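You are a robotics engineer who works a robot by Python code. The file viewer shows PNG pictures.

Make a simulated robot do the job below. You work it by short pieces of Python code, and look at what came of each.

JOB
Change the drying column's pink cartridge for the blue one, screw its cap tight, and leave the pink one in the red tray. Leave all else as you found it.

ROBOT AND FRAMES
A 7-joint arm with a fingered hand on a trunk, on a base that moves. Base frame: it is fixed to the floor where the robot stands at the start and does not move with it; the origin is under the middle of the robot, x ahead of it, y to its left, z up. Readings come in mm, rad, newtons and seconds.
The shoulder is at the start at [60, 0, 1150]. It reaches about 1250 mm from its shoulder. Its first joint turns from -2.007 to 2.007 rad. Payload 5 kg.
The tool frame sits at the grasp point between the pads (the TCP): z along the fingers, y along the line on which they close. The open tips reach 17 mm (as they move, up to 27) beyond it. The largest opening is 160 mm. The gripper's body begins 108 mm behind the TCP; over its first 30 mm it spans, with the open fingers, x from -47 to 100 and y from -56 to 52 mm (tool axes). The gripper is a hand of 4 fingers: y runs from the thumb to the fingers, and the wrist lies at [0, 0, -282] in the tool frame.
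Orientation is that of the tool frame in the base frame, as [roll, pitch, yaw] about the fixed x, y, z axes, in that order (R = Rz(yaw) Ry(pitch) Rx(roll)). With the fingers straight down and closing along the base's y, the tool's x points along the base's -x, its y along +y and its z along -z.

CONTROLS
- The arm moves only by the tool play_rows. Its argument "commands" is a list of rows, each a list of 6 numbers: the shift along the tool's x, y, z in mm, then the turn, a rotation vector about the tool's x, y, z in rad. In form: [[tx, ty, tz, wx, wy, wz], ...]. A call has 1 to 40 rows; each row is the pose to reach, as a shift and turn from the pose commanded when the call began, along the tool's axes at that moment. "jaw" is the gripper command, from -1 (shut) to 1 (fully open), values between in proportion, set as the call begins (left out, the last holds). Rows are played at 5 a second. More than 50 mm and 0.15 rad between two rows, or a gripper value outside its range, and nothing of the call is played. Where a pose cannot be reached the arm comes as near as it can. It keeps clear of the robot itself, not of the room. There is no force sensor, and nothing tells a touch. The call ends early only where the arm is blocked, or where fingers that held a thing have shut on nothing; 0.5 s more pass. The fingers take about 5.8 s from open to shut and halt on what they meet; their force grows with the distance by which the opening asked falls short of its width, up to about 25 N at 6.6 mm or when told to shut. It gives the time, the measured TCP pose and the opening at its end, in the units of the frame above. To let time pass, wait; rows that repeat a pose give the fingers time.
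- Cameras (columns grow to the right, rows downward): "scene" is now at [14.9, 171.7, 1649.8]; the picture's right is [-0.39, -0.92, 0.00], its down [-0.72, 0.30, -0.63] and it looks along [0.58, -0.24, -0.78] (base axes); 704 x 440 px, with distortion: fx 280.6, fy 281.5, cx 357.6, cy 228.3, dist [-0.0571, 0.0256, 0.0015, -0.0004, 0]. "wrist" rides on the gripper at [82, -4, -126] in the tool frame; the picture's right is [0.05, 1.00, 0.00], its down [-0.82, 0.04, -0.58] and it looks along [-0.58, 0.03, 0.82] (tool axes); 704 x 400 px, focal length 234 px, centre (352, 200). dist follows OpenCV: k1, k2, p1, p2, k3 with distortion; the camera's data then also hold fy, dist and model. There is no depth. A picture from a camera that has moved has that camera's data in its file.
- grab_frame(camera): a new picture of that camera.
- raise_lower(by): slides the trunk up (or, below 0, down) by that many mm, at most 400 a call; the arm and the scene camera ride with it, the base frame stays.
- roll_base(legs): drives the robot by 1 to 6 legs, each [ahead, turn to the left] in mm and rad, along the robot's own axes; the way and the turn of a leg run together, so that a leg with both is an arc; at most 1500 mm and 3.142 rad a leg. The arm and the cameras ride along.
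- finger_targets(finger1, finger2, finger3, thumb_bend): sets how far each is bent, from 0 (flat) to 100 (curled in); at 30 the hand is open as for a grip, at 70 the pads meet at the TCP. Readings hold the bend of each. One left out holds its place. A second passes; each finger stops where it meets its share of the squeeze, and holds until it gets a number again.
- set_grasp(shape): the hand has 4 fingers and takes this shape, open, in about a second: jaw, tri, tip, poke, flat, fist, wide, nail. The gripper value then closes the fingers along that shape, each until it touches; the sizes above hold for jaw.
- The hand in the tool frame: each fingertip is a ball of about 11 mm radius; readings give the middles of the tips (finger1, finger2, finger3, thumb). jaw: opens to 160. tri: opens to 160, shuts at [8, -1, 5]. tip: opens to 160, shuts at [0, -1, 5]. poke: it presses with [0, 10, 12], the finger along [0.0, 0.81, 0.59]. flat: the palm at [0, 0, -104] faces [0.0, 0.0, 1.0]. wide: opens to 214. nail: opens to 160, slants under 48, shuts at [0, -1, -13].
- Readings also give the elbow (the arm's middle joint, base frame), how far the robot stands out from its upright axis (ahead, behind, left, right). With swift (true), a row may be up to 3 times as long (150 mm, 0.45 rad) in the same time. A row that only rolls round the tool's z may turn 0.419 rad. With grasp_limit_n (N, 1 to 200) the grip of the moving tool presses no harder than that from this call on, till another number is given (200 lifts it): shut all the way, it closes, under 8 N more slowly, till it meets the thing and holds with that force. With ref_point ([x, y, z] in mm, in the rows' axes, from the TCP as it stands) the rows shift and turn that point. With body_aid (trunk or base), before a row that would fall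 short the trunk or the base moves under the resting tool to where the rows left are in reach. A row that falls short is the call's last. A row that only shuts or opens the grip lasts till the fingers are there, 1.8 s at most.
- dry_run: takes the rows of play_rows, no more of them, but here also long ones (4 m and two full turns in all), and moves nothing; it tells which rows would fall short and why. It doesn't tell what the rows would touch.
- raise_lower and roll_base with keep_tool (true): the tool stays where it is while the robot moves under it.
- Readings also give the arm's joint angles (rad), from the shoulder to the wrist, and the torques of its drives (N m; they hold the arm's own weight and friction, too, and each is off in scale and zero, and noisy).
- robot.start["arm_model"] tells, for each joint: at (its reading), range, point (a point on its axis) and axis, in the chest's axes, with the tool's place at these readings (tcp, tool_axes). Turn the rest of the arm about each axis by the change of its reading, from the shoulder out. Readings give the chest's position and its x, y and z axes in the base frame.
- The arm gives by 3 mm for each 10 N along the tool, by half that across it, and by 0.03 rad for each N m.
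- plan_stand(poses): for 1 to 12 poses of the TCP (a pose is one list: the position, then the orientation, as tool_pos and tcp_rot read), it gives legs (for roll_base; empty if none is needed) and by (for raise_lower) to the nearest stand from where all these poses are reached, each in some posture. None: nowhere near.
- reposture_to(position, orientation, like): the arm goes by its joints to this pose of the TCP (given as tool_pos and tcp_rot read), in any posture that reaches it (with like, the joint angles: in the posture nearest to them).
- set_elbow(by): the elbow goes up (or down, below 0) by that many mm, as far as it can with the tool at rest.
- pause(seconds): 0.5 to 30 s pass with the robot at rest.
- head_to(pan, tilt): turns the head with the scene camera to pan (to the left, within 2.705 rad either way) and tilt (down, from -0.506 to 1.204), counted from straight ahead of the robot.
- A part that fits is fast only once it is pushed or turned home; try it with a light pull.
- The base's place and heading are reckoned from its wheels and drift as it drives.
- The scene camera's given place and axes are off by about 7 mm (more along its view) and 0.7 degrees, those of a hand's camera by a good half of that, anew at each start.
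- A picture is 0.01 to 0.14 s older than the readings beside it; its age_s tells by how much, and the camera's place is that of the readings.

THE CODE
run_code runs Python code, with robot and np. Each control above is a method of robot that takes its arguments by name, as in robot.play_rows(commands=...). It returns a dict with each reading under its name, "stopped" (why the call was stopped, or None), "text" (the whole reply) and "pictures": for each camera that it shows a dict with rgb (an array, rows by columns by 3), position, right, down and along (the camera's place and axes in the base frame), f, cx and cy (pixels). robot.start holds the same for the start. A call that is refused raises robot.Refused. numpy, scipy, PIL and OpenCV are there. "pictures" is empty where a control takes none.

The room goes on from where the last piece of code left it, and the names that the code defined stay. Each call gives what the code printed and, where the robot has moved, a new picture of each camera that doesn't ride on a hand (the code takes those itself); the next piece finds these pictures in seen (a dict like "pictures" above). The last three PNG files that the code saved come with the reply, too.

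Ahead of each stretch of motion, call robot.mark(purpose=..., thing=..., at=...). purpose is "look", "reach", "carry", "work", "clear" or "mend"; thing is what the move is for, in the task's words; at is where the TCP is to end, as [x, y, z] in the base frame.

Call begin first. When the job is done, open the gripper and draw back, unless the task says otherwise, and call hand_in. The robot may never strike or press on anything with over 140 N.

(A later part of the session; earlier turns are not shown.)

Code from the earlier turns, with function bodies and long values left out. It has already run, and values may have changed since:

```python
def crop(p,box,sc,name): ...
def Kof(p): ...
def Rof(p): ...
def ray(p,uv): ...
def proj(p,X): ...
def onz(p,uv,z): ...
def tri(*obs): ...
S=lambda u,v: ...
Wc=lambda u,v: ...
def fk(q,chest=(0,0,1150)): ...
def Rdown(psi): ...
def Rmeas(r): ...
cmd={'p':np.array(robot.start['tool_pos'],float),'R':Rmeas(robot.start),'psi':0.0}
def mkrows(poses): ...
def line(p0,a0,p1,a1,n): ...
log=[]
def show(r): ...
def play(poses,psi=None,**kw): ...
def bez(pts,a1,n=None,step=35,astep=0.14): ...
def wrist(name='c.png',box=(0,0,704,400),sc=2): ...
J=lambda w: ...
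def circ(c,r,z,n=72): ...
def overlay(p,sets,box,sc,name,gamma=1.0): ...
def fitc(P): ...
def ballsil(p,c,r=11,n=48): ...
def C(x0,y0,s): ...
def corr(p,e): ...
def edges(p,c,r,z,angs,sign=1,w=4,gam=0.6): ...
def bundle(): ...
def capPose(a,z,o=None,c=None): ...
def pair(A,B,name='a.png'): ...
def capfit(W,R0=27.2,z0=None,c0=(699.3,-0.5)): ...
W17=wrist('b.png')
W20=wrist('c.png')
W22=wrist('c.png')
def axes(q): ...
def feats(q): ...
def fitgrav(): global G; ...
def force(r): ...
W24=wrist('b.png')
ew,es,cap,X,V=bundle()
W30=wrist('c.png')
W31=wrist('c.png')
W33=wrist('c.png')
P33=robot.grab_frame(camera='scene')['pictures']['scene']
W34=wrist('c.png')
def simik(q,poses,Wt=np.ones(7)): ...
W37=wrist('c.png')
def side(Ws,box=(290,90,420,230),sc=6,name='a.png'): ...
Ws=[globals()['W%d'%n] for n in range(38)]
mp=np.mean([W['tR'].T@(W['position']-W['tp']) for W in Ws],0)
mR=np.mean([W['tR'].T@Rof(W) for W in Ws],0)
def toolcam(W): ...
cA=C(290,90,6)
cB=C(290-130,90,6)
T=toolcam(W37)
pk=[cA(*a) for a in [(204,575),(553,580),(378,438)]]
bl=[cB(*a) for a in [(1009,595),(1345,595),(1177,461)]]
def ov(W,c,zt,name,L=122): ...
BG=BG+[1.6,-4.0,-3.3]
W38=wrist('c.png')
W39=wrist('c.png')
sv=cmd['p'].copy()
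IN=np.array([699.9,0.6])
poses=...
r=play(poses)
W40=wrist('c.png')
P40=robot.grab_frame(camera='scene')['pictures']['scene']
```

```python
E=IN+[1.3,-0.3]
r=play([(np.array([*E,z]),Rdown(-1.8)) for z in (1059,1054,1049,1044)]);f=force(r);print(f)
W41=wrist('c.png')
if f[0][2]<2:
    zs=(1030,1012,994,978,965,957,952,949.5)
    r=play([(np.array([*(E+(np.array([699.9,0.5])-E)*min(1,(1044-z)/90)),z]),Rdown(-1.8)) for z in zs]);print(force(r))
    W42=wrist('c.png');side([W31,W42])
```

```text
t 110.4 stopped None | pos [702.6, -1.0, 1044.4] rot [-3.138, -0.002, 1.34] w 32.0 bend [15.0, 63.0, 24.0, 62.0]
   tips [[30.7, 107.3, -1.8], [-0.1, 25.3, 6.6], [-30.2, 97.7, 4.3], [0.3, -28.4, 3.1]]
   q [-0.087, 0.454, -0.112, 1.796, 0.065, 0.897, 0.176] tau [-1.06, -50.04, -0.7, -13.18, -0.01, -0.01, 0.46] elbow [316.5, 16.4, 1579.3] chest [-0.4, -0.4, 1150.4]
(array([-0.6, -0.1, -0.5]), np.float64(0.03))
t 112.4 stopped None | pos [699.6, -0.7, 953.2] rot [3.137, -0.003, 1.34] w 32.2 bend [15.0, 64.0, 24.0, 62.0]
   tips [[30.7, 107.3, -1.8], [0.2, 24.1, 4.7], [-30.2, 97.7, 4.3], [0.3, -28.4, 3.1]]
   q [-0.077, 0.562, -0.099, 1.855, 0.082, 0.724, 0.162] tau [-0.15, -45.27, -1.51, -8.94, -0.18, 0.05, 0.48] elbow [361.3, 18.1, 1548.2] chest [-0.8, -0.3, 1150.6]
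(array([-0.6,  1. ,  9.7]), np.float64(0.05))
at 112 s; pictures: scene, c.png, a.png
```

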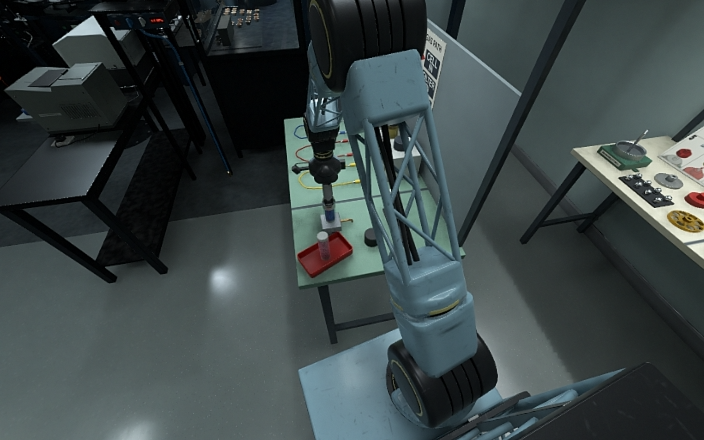

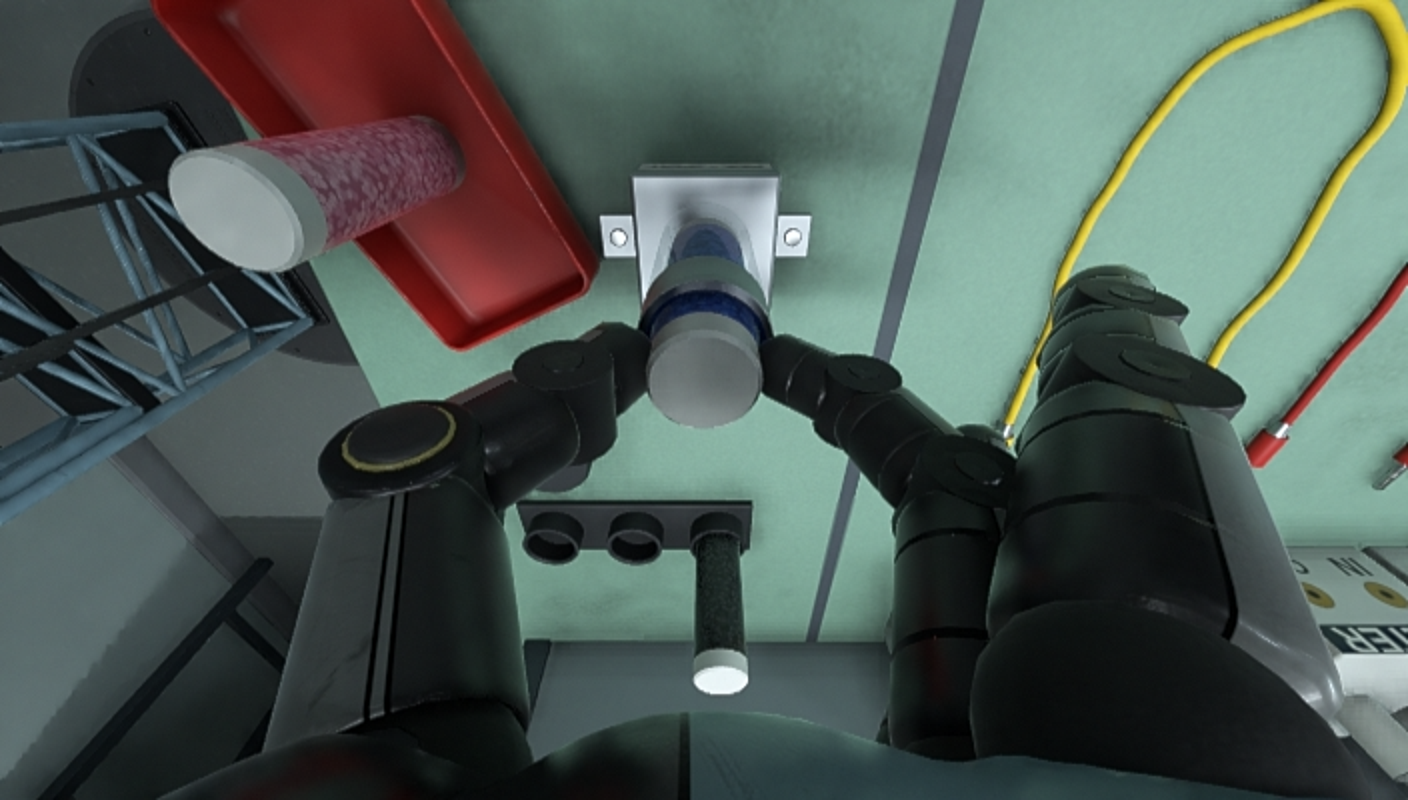

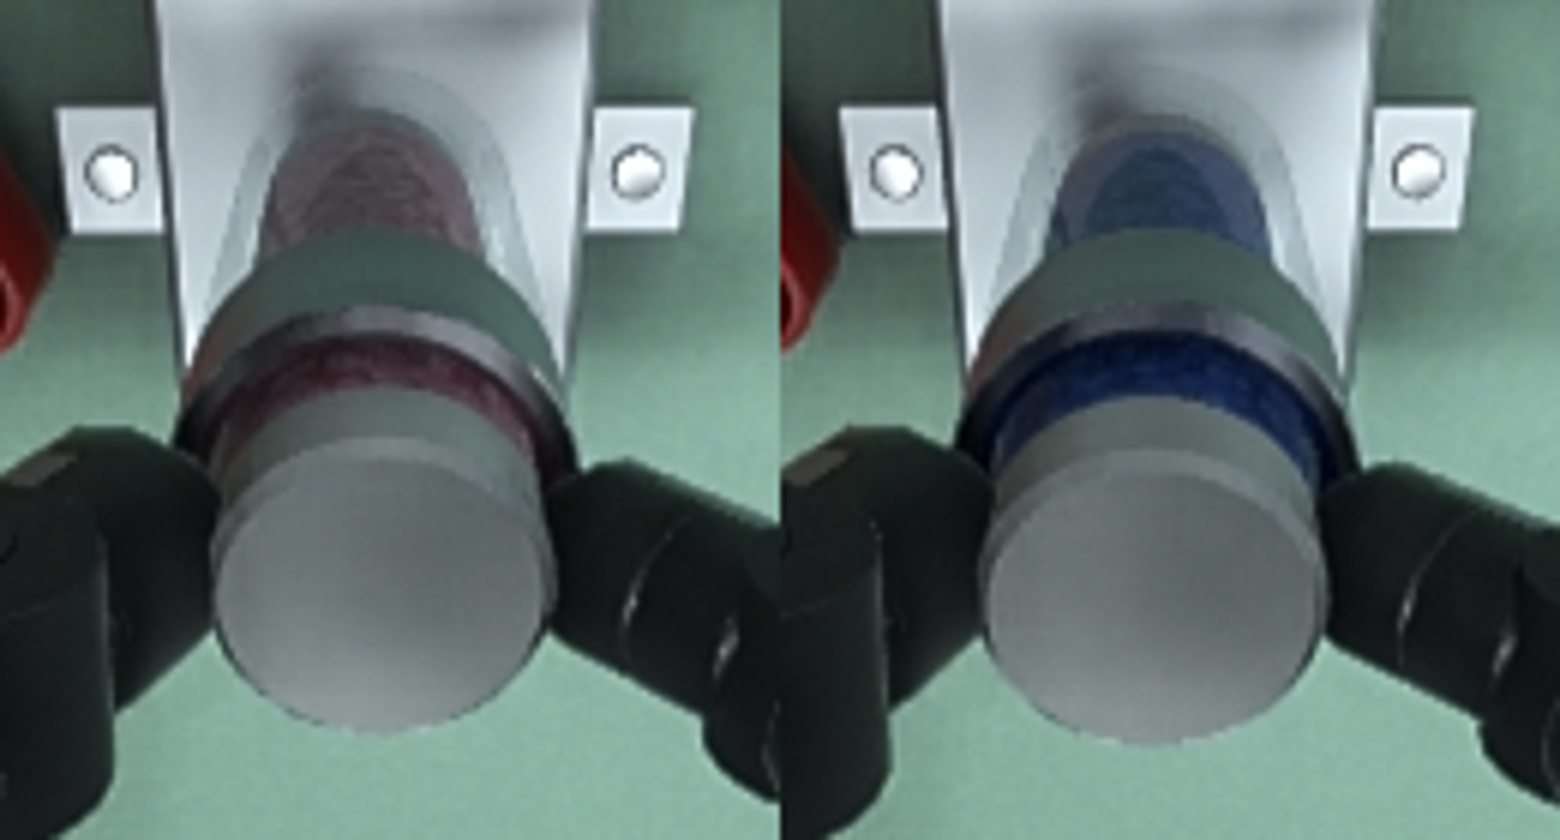

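```python
robot.mark(purpose='clear',thing="blue cartridge",at=[700,0,950])
r=robot.set_grasp(shape='jaw');log.append(r);show(r);print(force(r))
W43=wrist('c.png');side([W30,W43])
T=toolcam(W24)
overlay(T,[circ((0,0),27.1,-17),circ((0,0),28.5,26.5)],(280,110,430,250),7,'b.png',0.5)
```

```text
t 113.3 stopped None | pos [699.3, 0.4, 949.3] rot [-3.141, -0.001, 1.34] w 159.5 bend [31.0, 34.0, 30.0, 31.0]
   tips [[30.0, 88.6, 8.5], [-0.5, 80.7, 9.0], [-30.1, 91.1, 6.1], [-0.2, -88.4, 6.9]]
   q [-0.077, 0.567, -0.098, 1.857, 0.082, 0.724, 0.162] tau [-0.68, -51.2, 0.04, -12.14, 0.02, 0.13, 0.36] elbow [363.1, 18.8, 1550.3] chest [-0.7, -0.4, 1150.3]
(array([-0.4, -0.3,  0.3]), np.float64(-0.07))
at 113 s; pictures: scene, c.png, a.png, b.png
```

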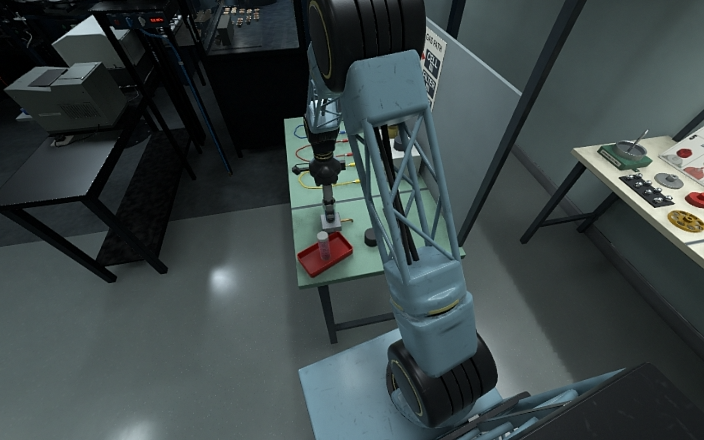

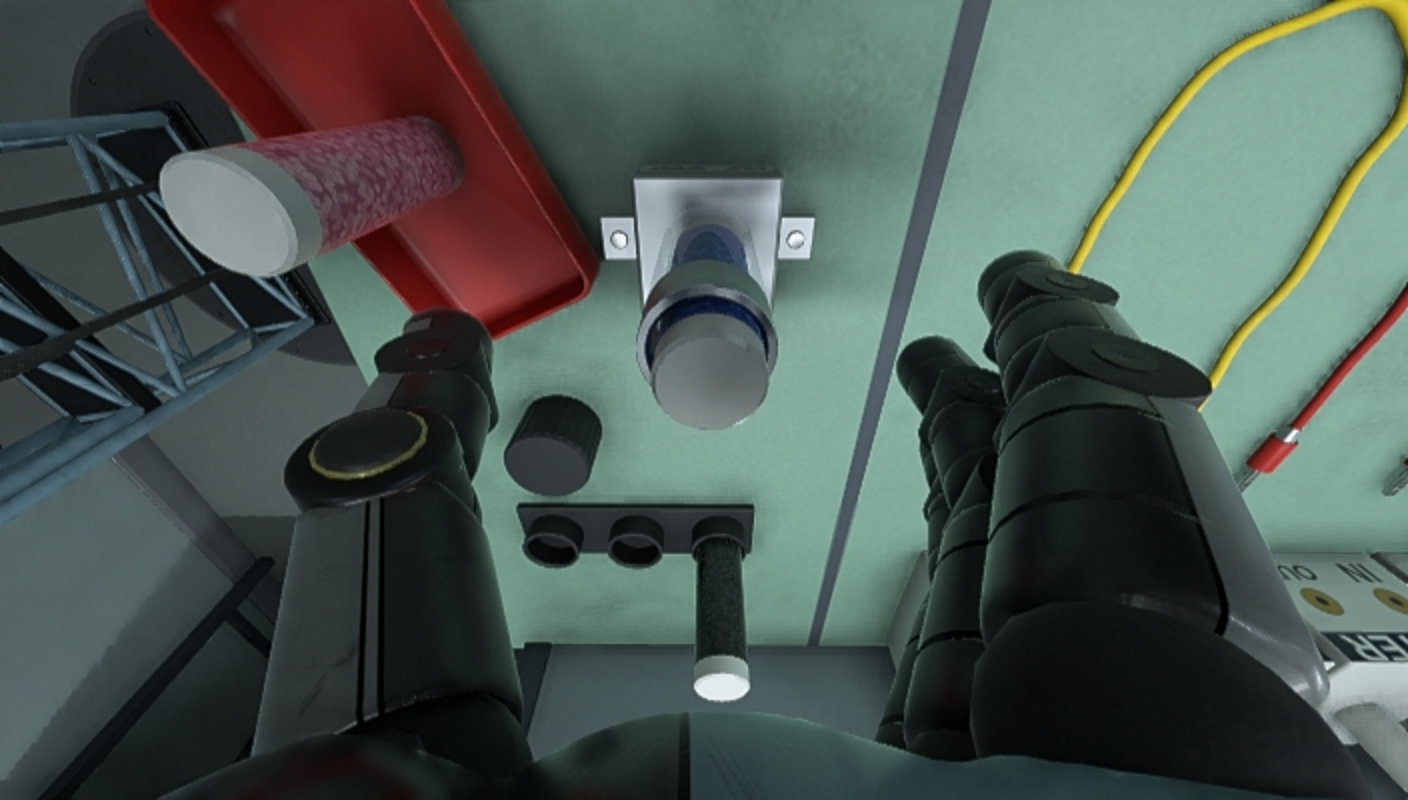

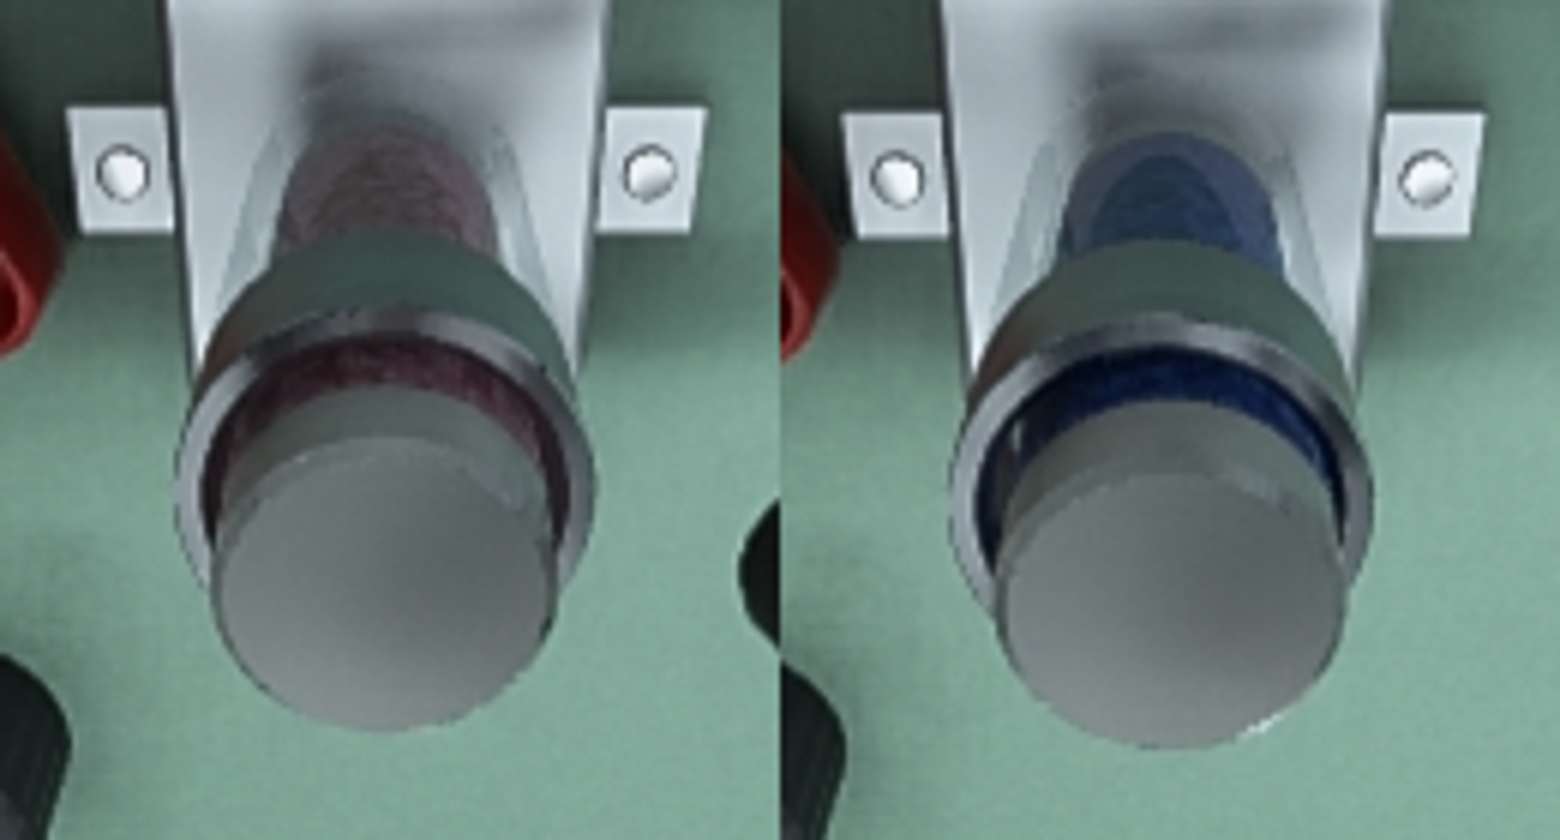

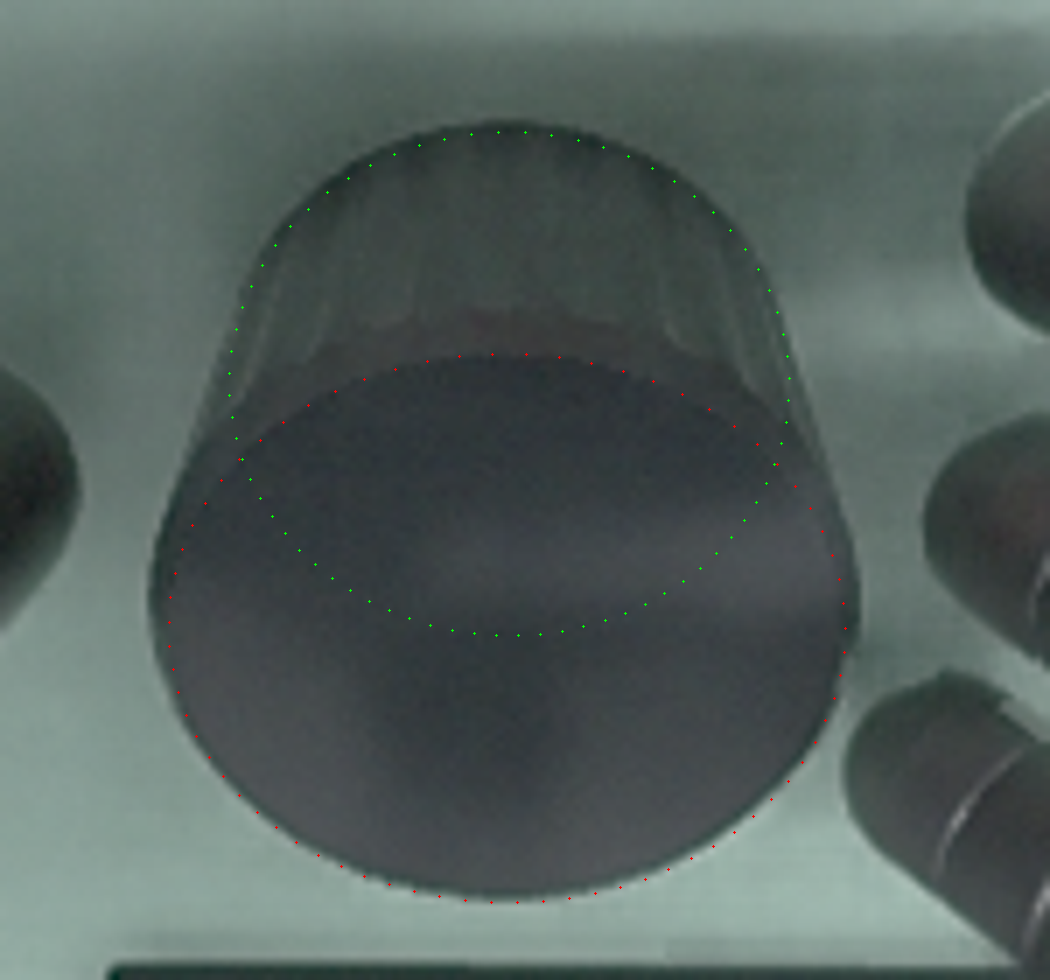

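```python
CS=np.array([570.2,-117.8])
robot.mark(purpose='reach',thing="drying column's cap",at=[570,-118,828])
poses=[(cmd['p']+[0,0,d],Rdown(-1.8)) for d in (12,32)]
sv=cmd['p'].copy();cmd['p']=poses[-1][0]
poses+=bez([[685,-15,1025],[585,-105,1030],[*CS,990],[*CS,860]],-1.8,step=30)+[(np.array([*CS,z]),Rdown(-1.8)) for z in (843,833,828)];cmd['p']=sv
print(np.array([p for p,R in poses]))
r=play(poses,jaw=J(76));print(force(r))
W44=wrist('c.png');pair(W24,W44)
```

```text
[[ 699.9      0.5    961.5  ]
 [ 699.9      0.5    981.5  ]
 [ 684.154  -14.586 1000.696]
 [ 663.558  -33.598 1009.807]
 [ 641.843  -53.404 1012.405]
 [ 620.185  -73.022 1008.485]
 [ 600.298  -90.939  996.302]
 [ 585.232 -104.444  975.023]
 [ 576.473 -112.255  948.005]
 [ 572.265 -115.985  919.017]
 [ 570.585 -117.464  889.552]
 [ 570.2   -117.8    860.   ]
 [ 570.2   -117.8    843.   ]
 [ 570.2   -117.8    833.   ]
 [ 570.2   -117.8    828.   ]]
t 116.8 stopped None | pos [569.9, -119.2, 828.4] rot [-3.139, -0.001, 1.34] w 76.2 bend [51.0, 51.0, 51.0, 51.0]
   tips [[30.0, 48.3, 6.4], [0.5, 48.2, 6.4], [-30.4, 47.6, 5.2], [0.3, -51.5, 3.9]]
   q [0.164, 0.628, -0.077, 2.171, 0.136, 0.351, -0.124] tau [-0.51, -47.21, 0.01, -7.18, 0.01, 0.04, 0.41] elbow [382.7, -58.0, 1528.7] chest [-0.4, -0.4, 1150.4]
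(array([-0.5,  0.1,  1.1]), np.float64(-0.02))
at 117 s; pictures: scene, c.png, a.png
```

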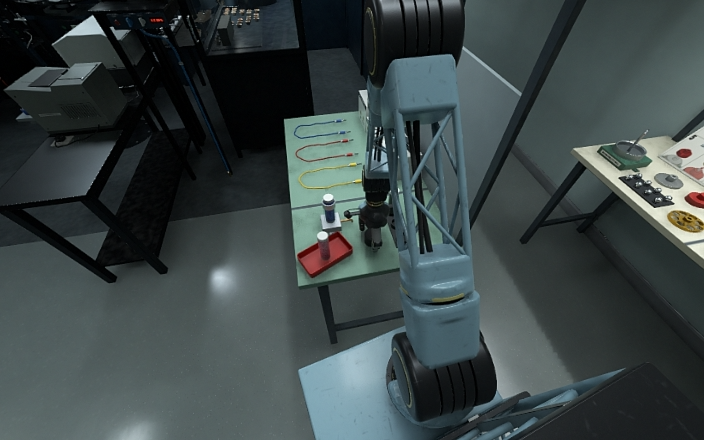

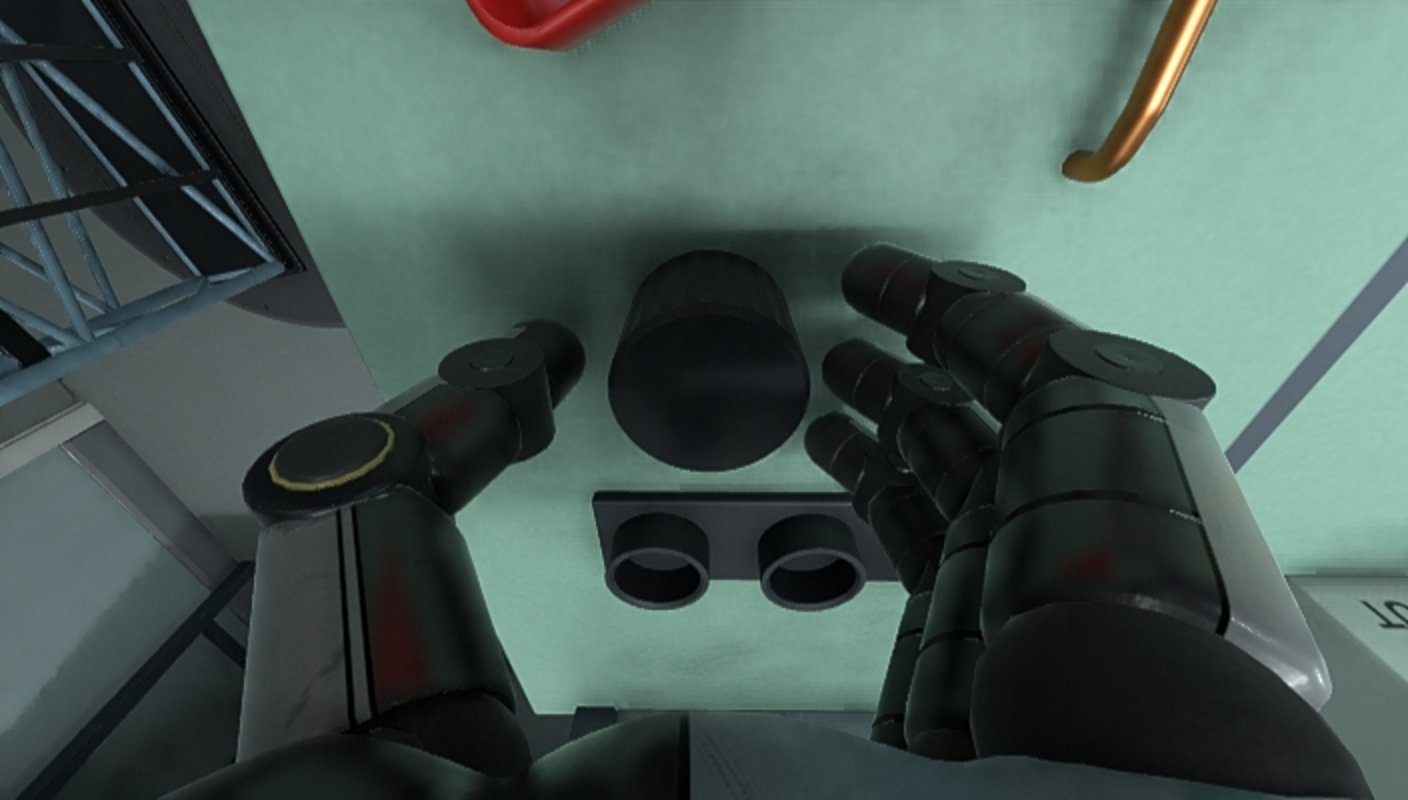

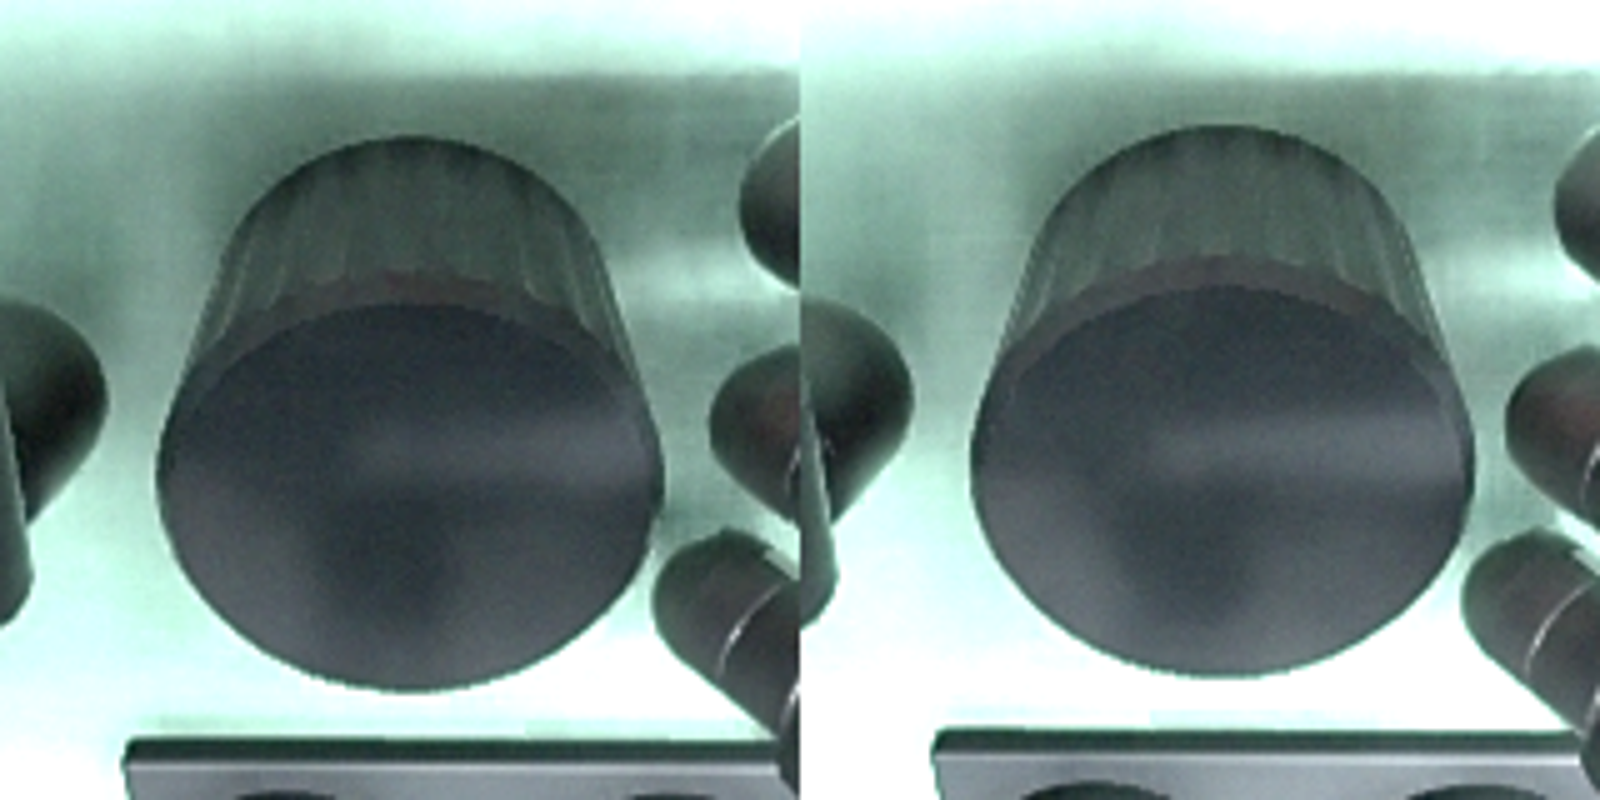

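```python
r=play([(cmd['p'],cmd['R'])],jaw=-1);print(force(r))
W45=wrist('c.png');pair(W22,W45)
COL=np.array([699.7,0.1])
poses=[(cmd['p']+[0,0,d],Rdown(a)) for d,a in ((6,-1.8),(22,-1.76),(48,-1.66),(80,-1.53),(112,-1.39))]
sv=dict(cmd);cmd['p']=poses[-1][0];cmd['psi']=-1.39
poses+=bez([[572,-116,1040],[650,-45,1040],[*COL,1035],[*COL,992]],1.5,astep=0.148);cmd.update(sv)
for (p,R),(q,e) in zip(poses,simik(log[-1]['joint angles'],poses)):print(p,e,q[6].round(2))
```

```text
t 119.7 stopped None | pos [570.0, -119.4, 828.0] rot [-3.139, -0.001, 1.34] w 42.7 bend [64.0, 57.0, 66.0, 57.0]
   tips [[30.1, 22.1, 6.4], [-0.5, 36.9, 5.7], [-30.3, 18.8, 6.1], [0.3, -37.7, 3.7]]
   q [0.164, 0.628, -0.077, 2.171, 0.136, 0.349, -0.124] tau [-1.14, -47.75, -0.41, -7.52, 0.0, 0.12, 0.48] elbow [383.2, -56.7, 1528.8] chest [-0.4, -0.5, 1150.4]
(array([-0.4, -0. , -0.4]), np.float64(0.05))
[ 570.2 -117.8  834. ] [ 379.156  -54.32  1532.485] -0.12
[ 570.2 -117.8  850. ] [ 367.035  -52.934 1542.475] -0.14
[ 570.2 -117.8  876. ] [ 346.567  -52.881 1557.67 ] -0.21
[ 570.2 -117.8  908. ] [ 321.065  -53.444 1574.386] -0.3
[ 570.2 -117.8  940. ] [ 295.757  -54.093 1588.874] -0.41
[ 570.88  -117.162  952.143] [ 285.901  -57.365 1593.617] -0.53
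[ 572.587 -115.589  964.095] [ 277.084  -59.943 1597.66 ] -0.65
[ 575.465 -112.95   975.625] [ 269.603  -61.928 1600.943] -0.77
[ 579.594 -109.175  986.433] [ 263.77   -63.497 1603.392] -0.89
[ 584.944 -104.291  996.212] [ 259.802  -64.875 1604.961] -1.01
[ 591.368  -98.432 1004.73 ] [ 257.755  -66.278 1605.652] -1.13
[ 598.646  -91.799 1011.888] [ 257.525  -67.876 1605.516] -1.25
[ 606.553  -84.596 1017.706] [ 258.908  -69.773 1604.626] -1.36
[ 614.899  -76.997 1022.277] [ 261.677  -72.023 1603.052] -1.48
[ 623.54   -69.131 1025.711] [ 265.627  -74.643 1600.845] -1.59
[ 632.373  -61.094 1028.106] [ 270.594  -77.631 1598.038] -1.7
[ 641.321  -52.954 1029.53 ] [ 276.454  -80.976 1594.639] -1.81
[ 650.325  -44.765 1030.01 ] [ 283.12   -84.66  1590.638] -1.92
[ 659.33   -36.578 1029.521] [ 290.535  -88.666 1586.007] -2.03
[ 668.268  -28.453 1027.965] [ 298.666  -92.98  1580.698] -2.14
[ 677.032  -20.489 1025.131] [ 307.498  -97.602 1574.646] -2.25
[ 685.394  -12.891 1020.613] [ 317.    -102.575 1567.77 ] -2.36
[ 692.8     -6.164 1013.73 ] [ 326.99  -108.06  1560.048] -2.47
[ 697.996   -1.447 1003.879] [ 336.658 -114.453 1551.819] -2.58
[699.7   0.1 992. ] [ 344.463 -122.149 1544.024] -2.69
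at 120 s; pictures: scene, c.png, a.png
```

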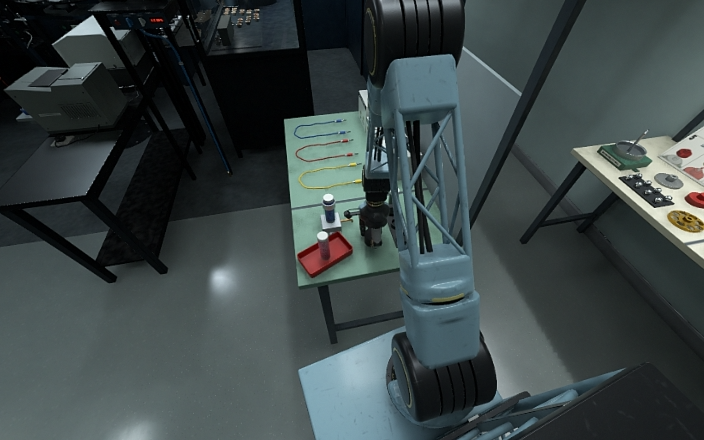

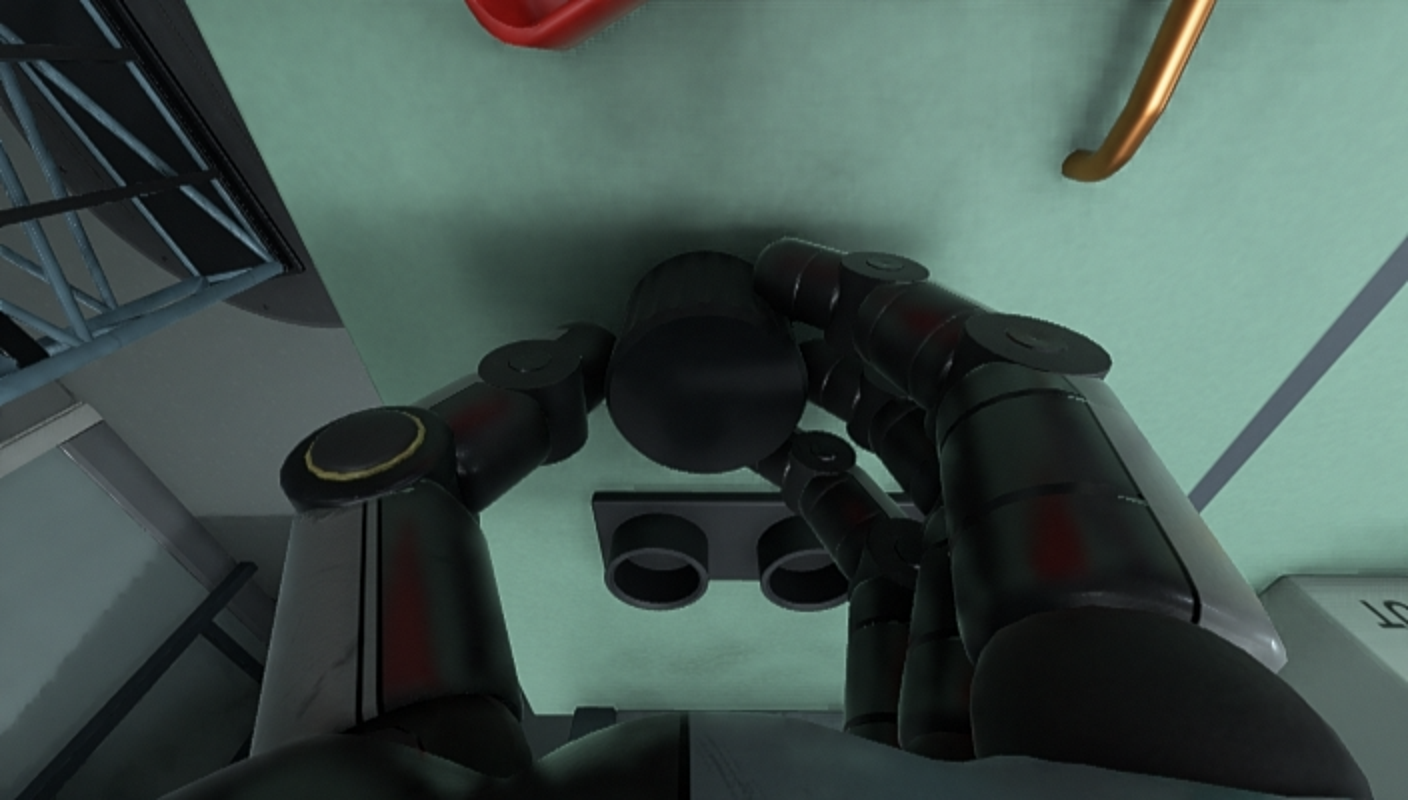

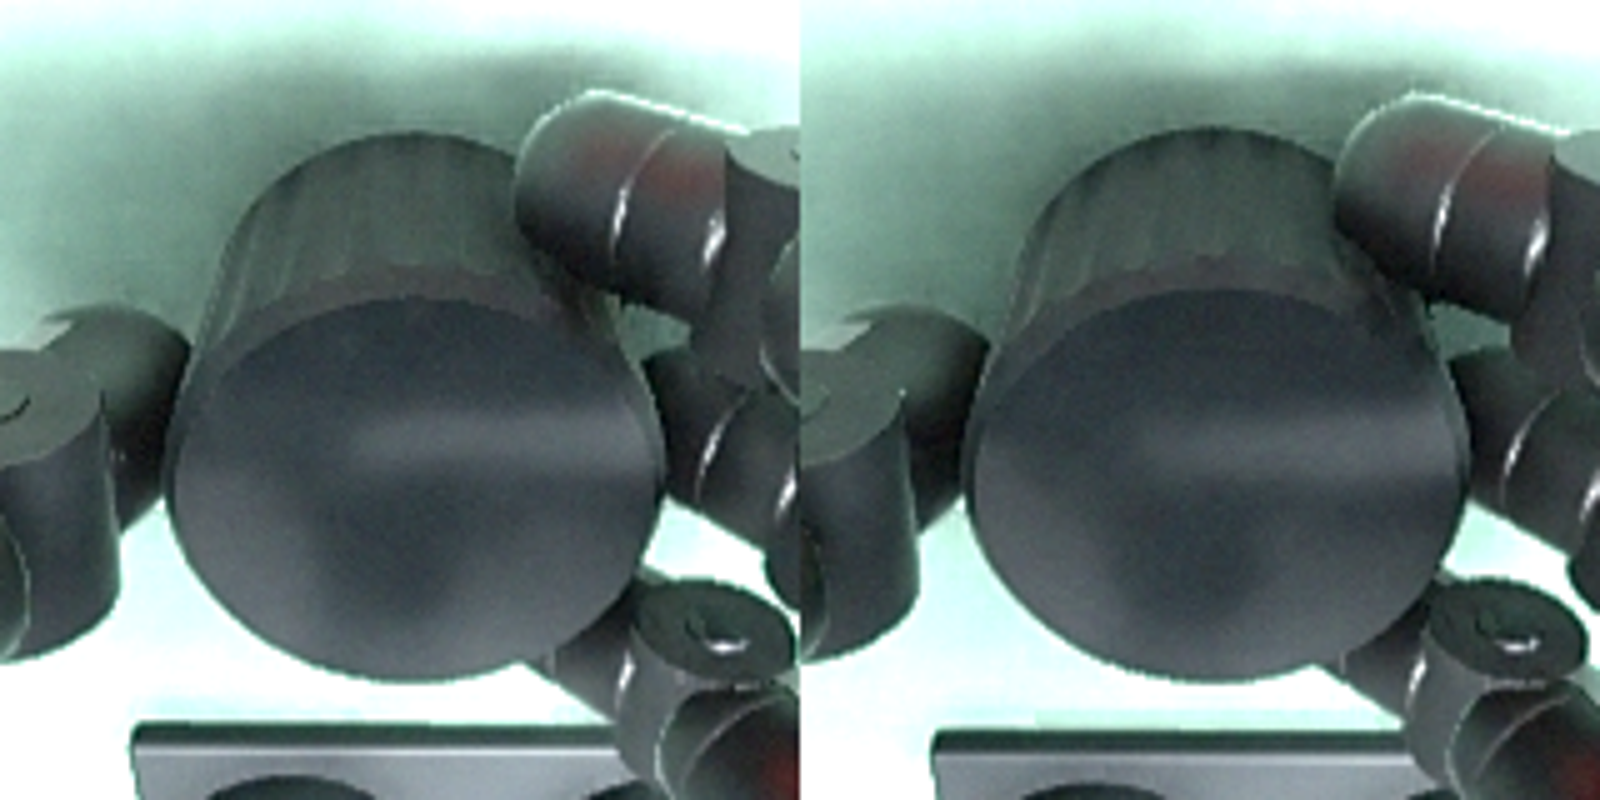

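```python
OC=np.array([0.9,0.5,0])
robot.mark(purpose='carry',thing="drying column's cap",at=[700,0,951])
poses[-1]=capPose(1.5,992)
r=play(poses,1.5);print(force(r))
W46=wrist('c.png');pair(W45,W46)
print(cmd['p'])
```

```text
t 125.2 stopped None | pos [699.6, 0.1, 991.3] rot [-3.135, 0.0, -1.642] w 42.2 bend [65.0, 57.0, 66.0, 57.0]
   tips [[30.1, 22.1, 6.4], [-0.5, 36.9, 5.7], [-30.3, 18.8, 6.1], [0.3, -37.7, 3.7]]
   q [0.483, 0.592, 0.637, 1.841, -0.456, 0.852, -2.695] tau [-1.82, -47.68, 9.36, -11.93, -0.04, 0.18, 0.39] elbow [345.1, -119.6, 1545.4] chest [-0.8, -0.3, 1150.7]
(array([-0.1, -0.2,  0.8]), np.float64(-0.04))
[700.262   0.962 992.   ]
at 125 s; pictures: scene, c.png, a.png
```

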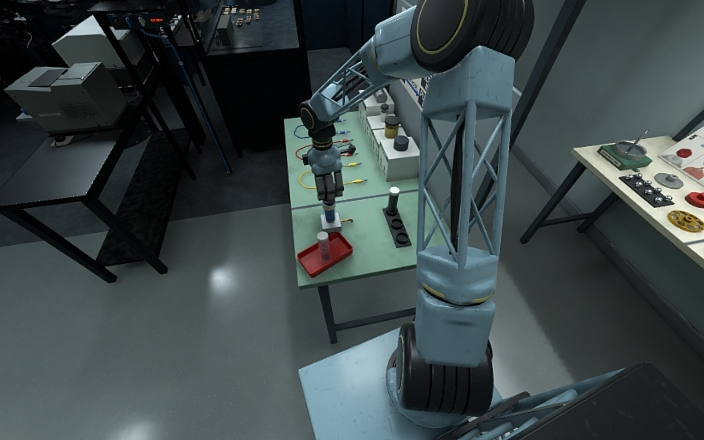

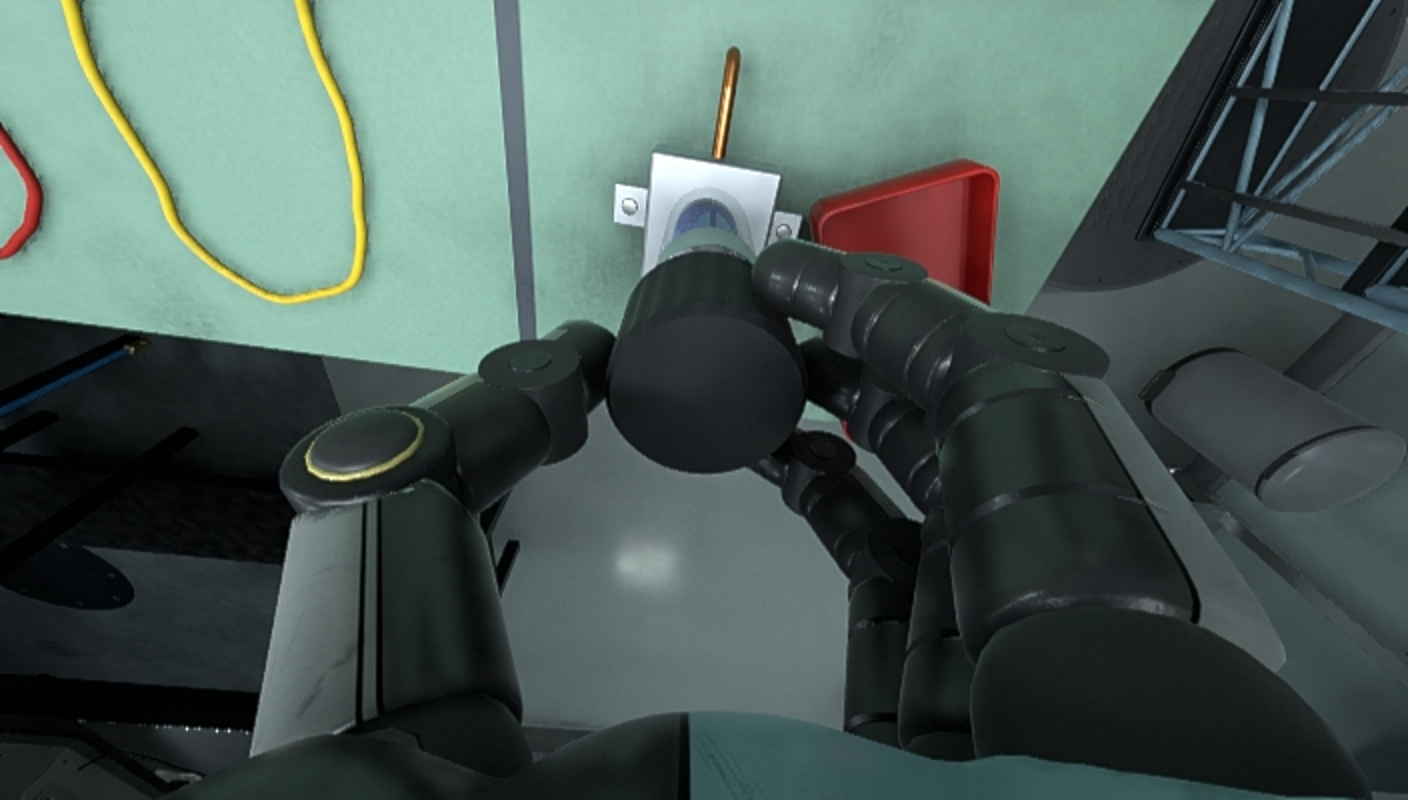

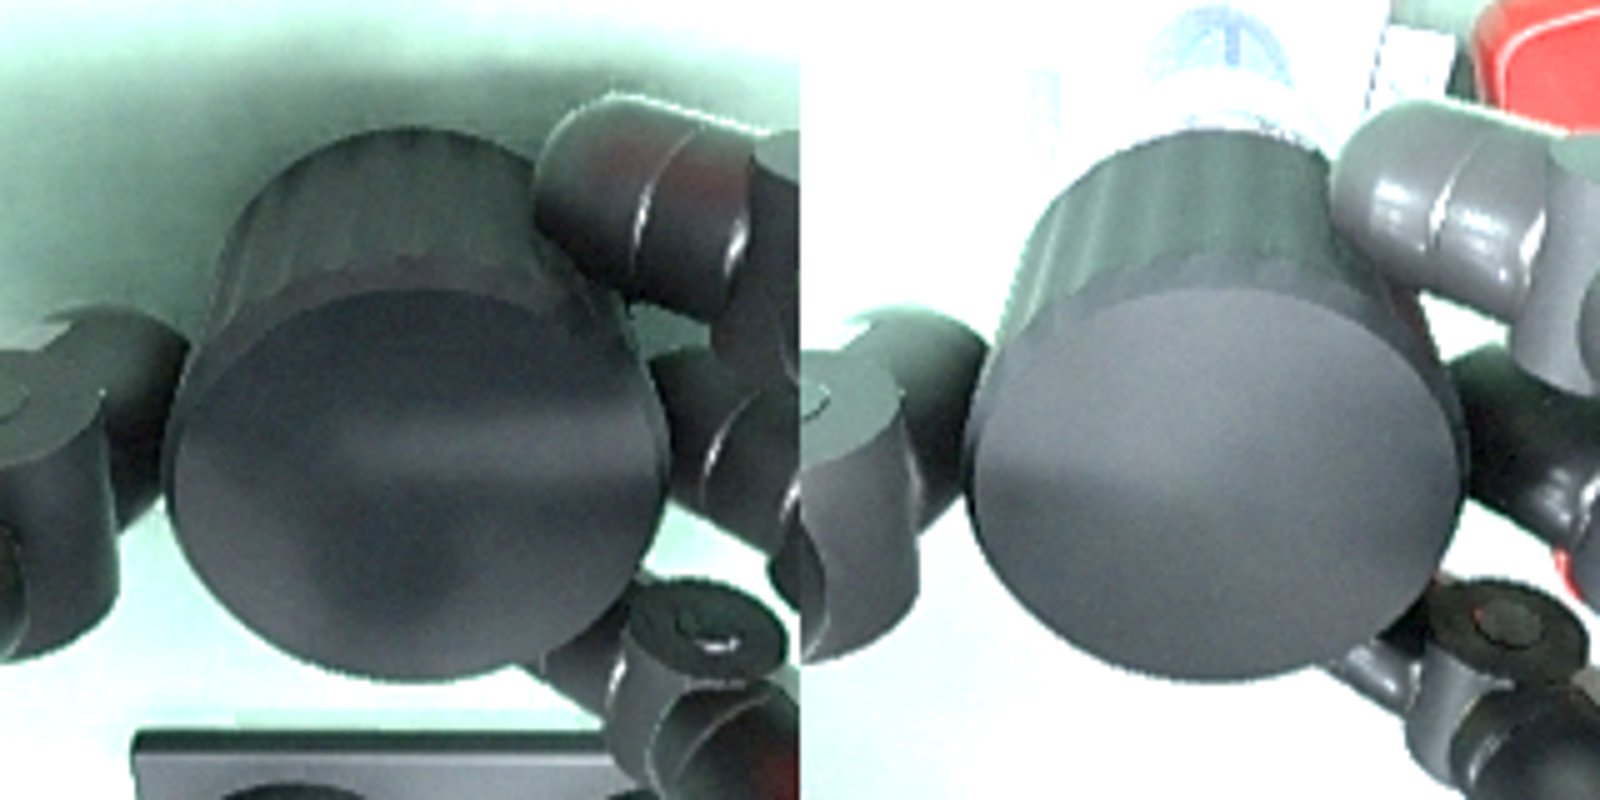

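```python
T=toolcam(W46)
for W,a,b in ((W46,(629,206),(783,231)),(W17,(623,200),(781,269)),(W20,(794,227),(621,244))):
    h=W['tp'][2]-804.3
    m=(onz(T,Wc(*a),h)+onz(T,Wc(*b),h))/2
    up=W['tR'].T@[0,0,1.]
    print(m, 'at collar',m+up*(930-804.3), up)
overlay(T,[circ((0.9,0.5),23.5,991.5-934.5),circ((0.9,0.5),23.5,991.5-915),circ((0.9,0.5),28.7,28.5)],(300,70,410,150),10,'a.png',0.8)
```

```text
[  0.162   0.363 187.   ] at collar [ 0.162 -0.466 61.303] [ 0.    -0.007 -1.   ]
[ -0.626  -0.607 152.   ] at collar [-0.249 -0.682 26.301] [ 0.003 -0.001 -1.   ]
[  0.164   0.102 150.   ] at collar [ 0.29   0.028 24.3  ] [ 0.001 -0.001 -1.   ]
at 125 s; pictures: a.png
```

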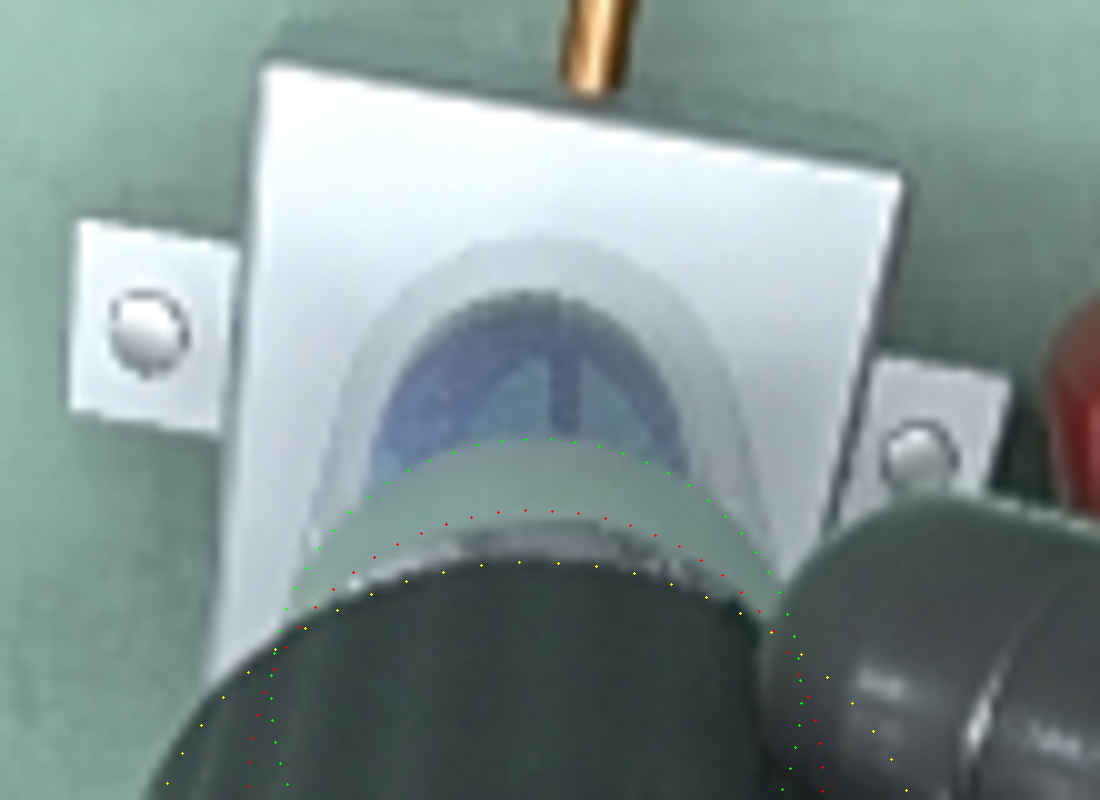

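```python
COL=np.array([700.0,0.35])
r=play([capPose(1.5,z) for z in (983,974,966,960,955,952,950)]);print(force(r))
W47=wrist('c.png');pair(W46,W47)
```

```text
t 126.8 stopped None | pos [699.7, 0.4, 950.8] rot [3.139, -0.001, -1.647] w 42.2 bend [65.0, 57.0, 66.0, 57.0]
   tips [[30.1, 22.1, 6.4], [-0.5, 36.9, 5.7], [-30.3, 18.8, 6.1], [0.3, -37.7, 3.7]]
   q [0.452, 0.648, 0.6, 1.852, -0.496, 0.799, -2.656] tau [-1.38, -51.52, 10.83, -13.52, -0.22, -1.4, 0.37] elbow [365.7, -121.1, 1528.1] chest [-0.6, -0.5, 1150.7]
(array([-5.4, -1.4,  0.6]), np.float64(-0.06))
at 127 s; pictures: scene, c.png, a.png
```

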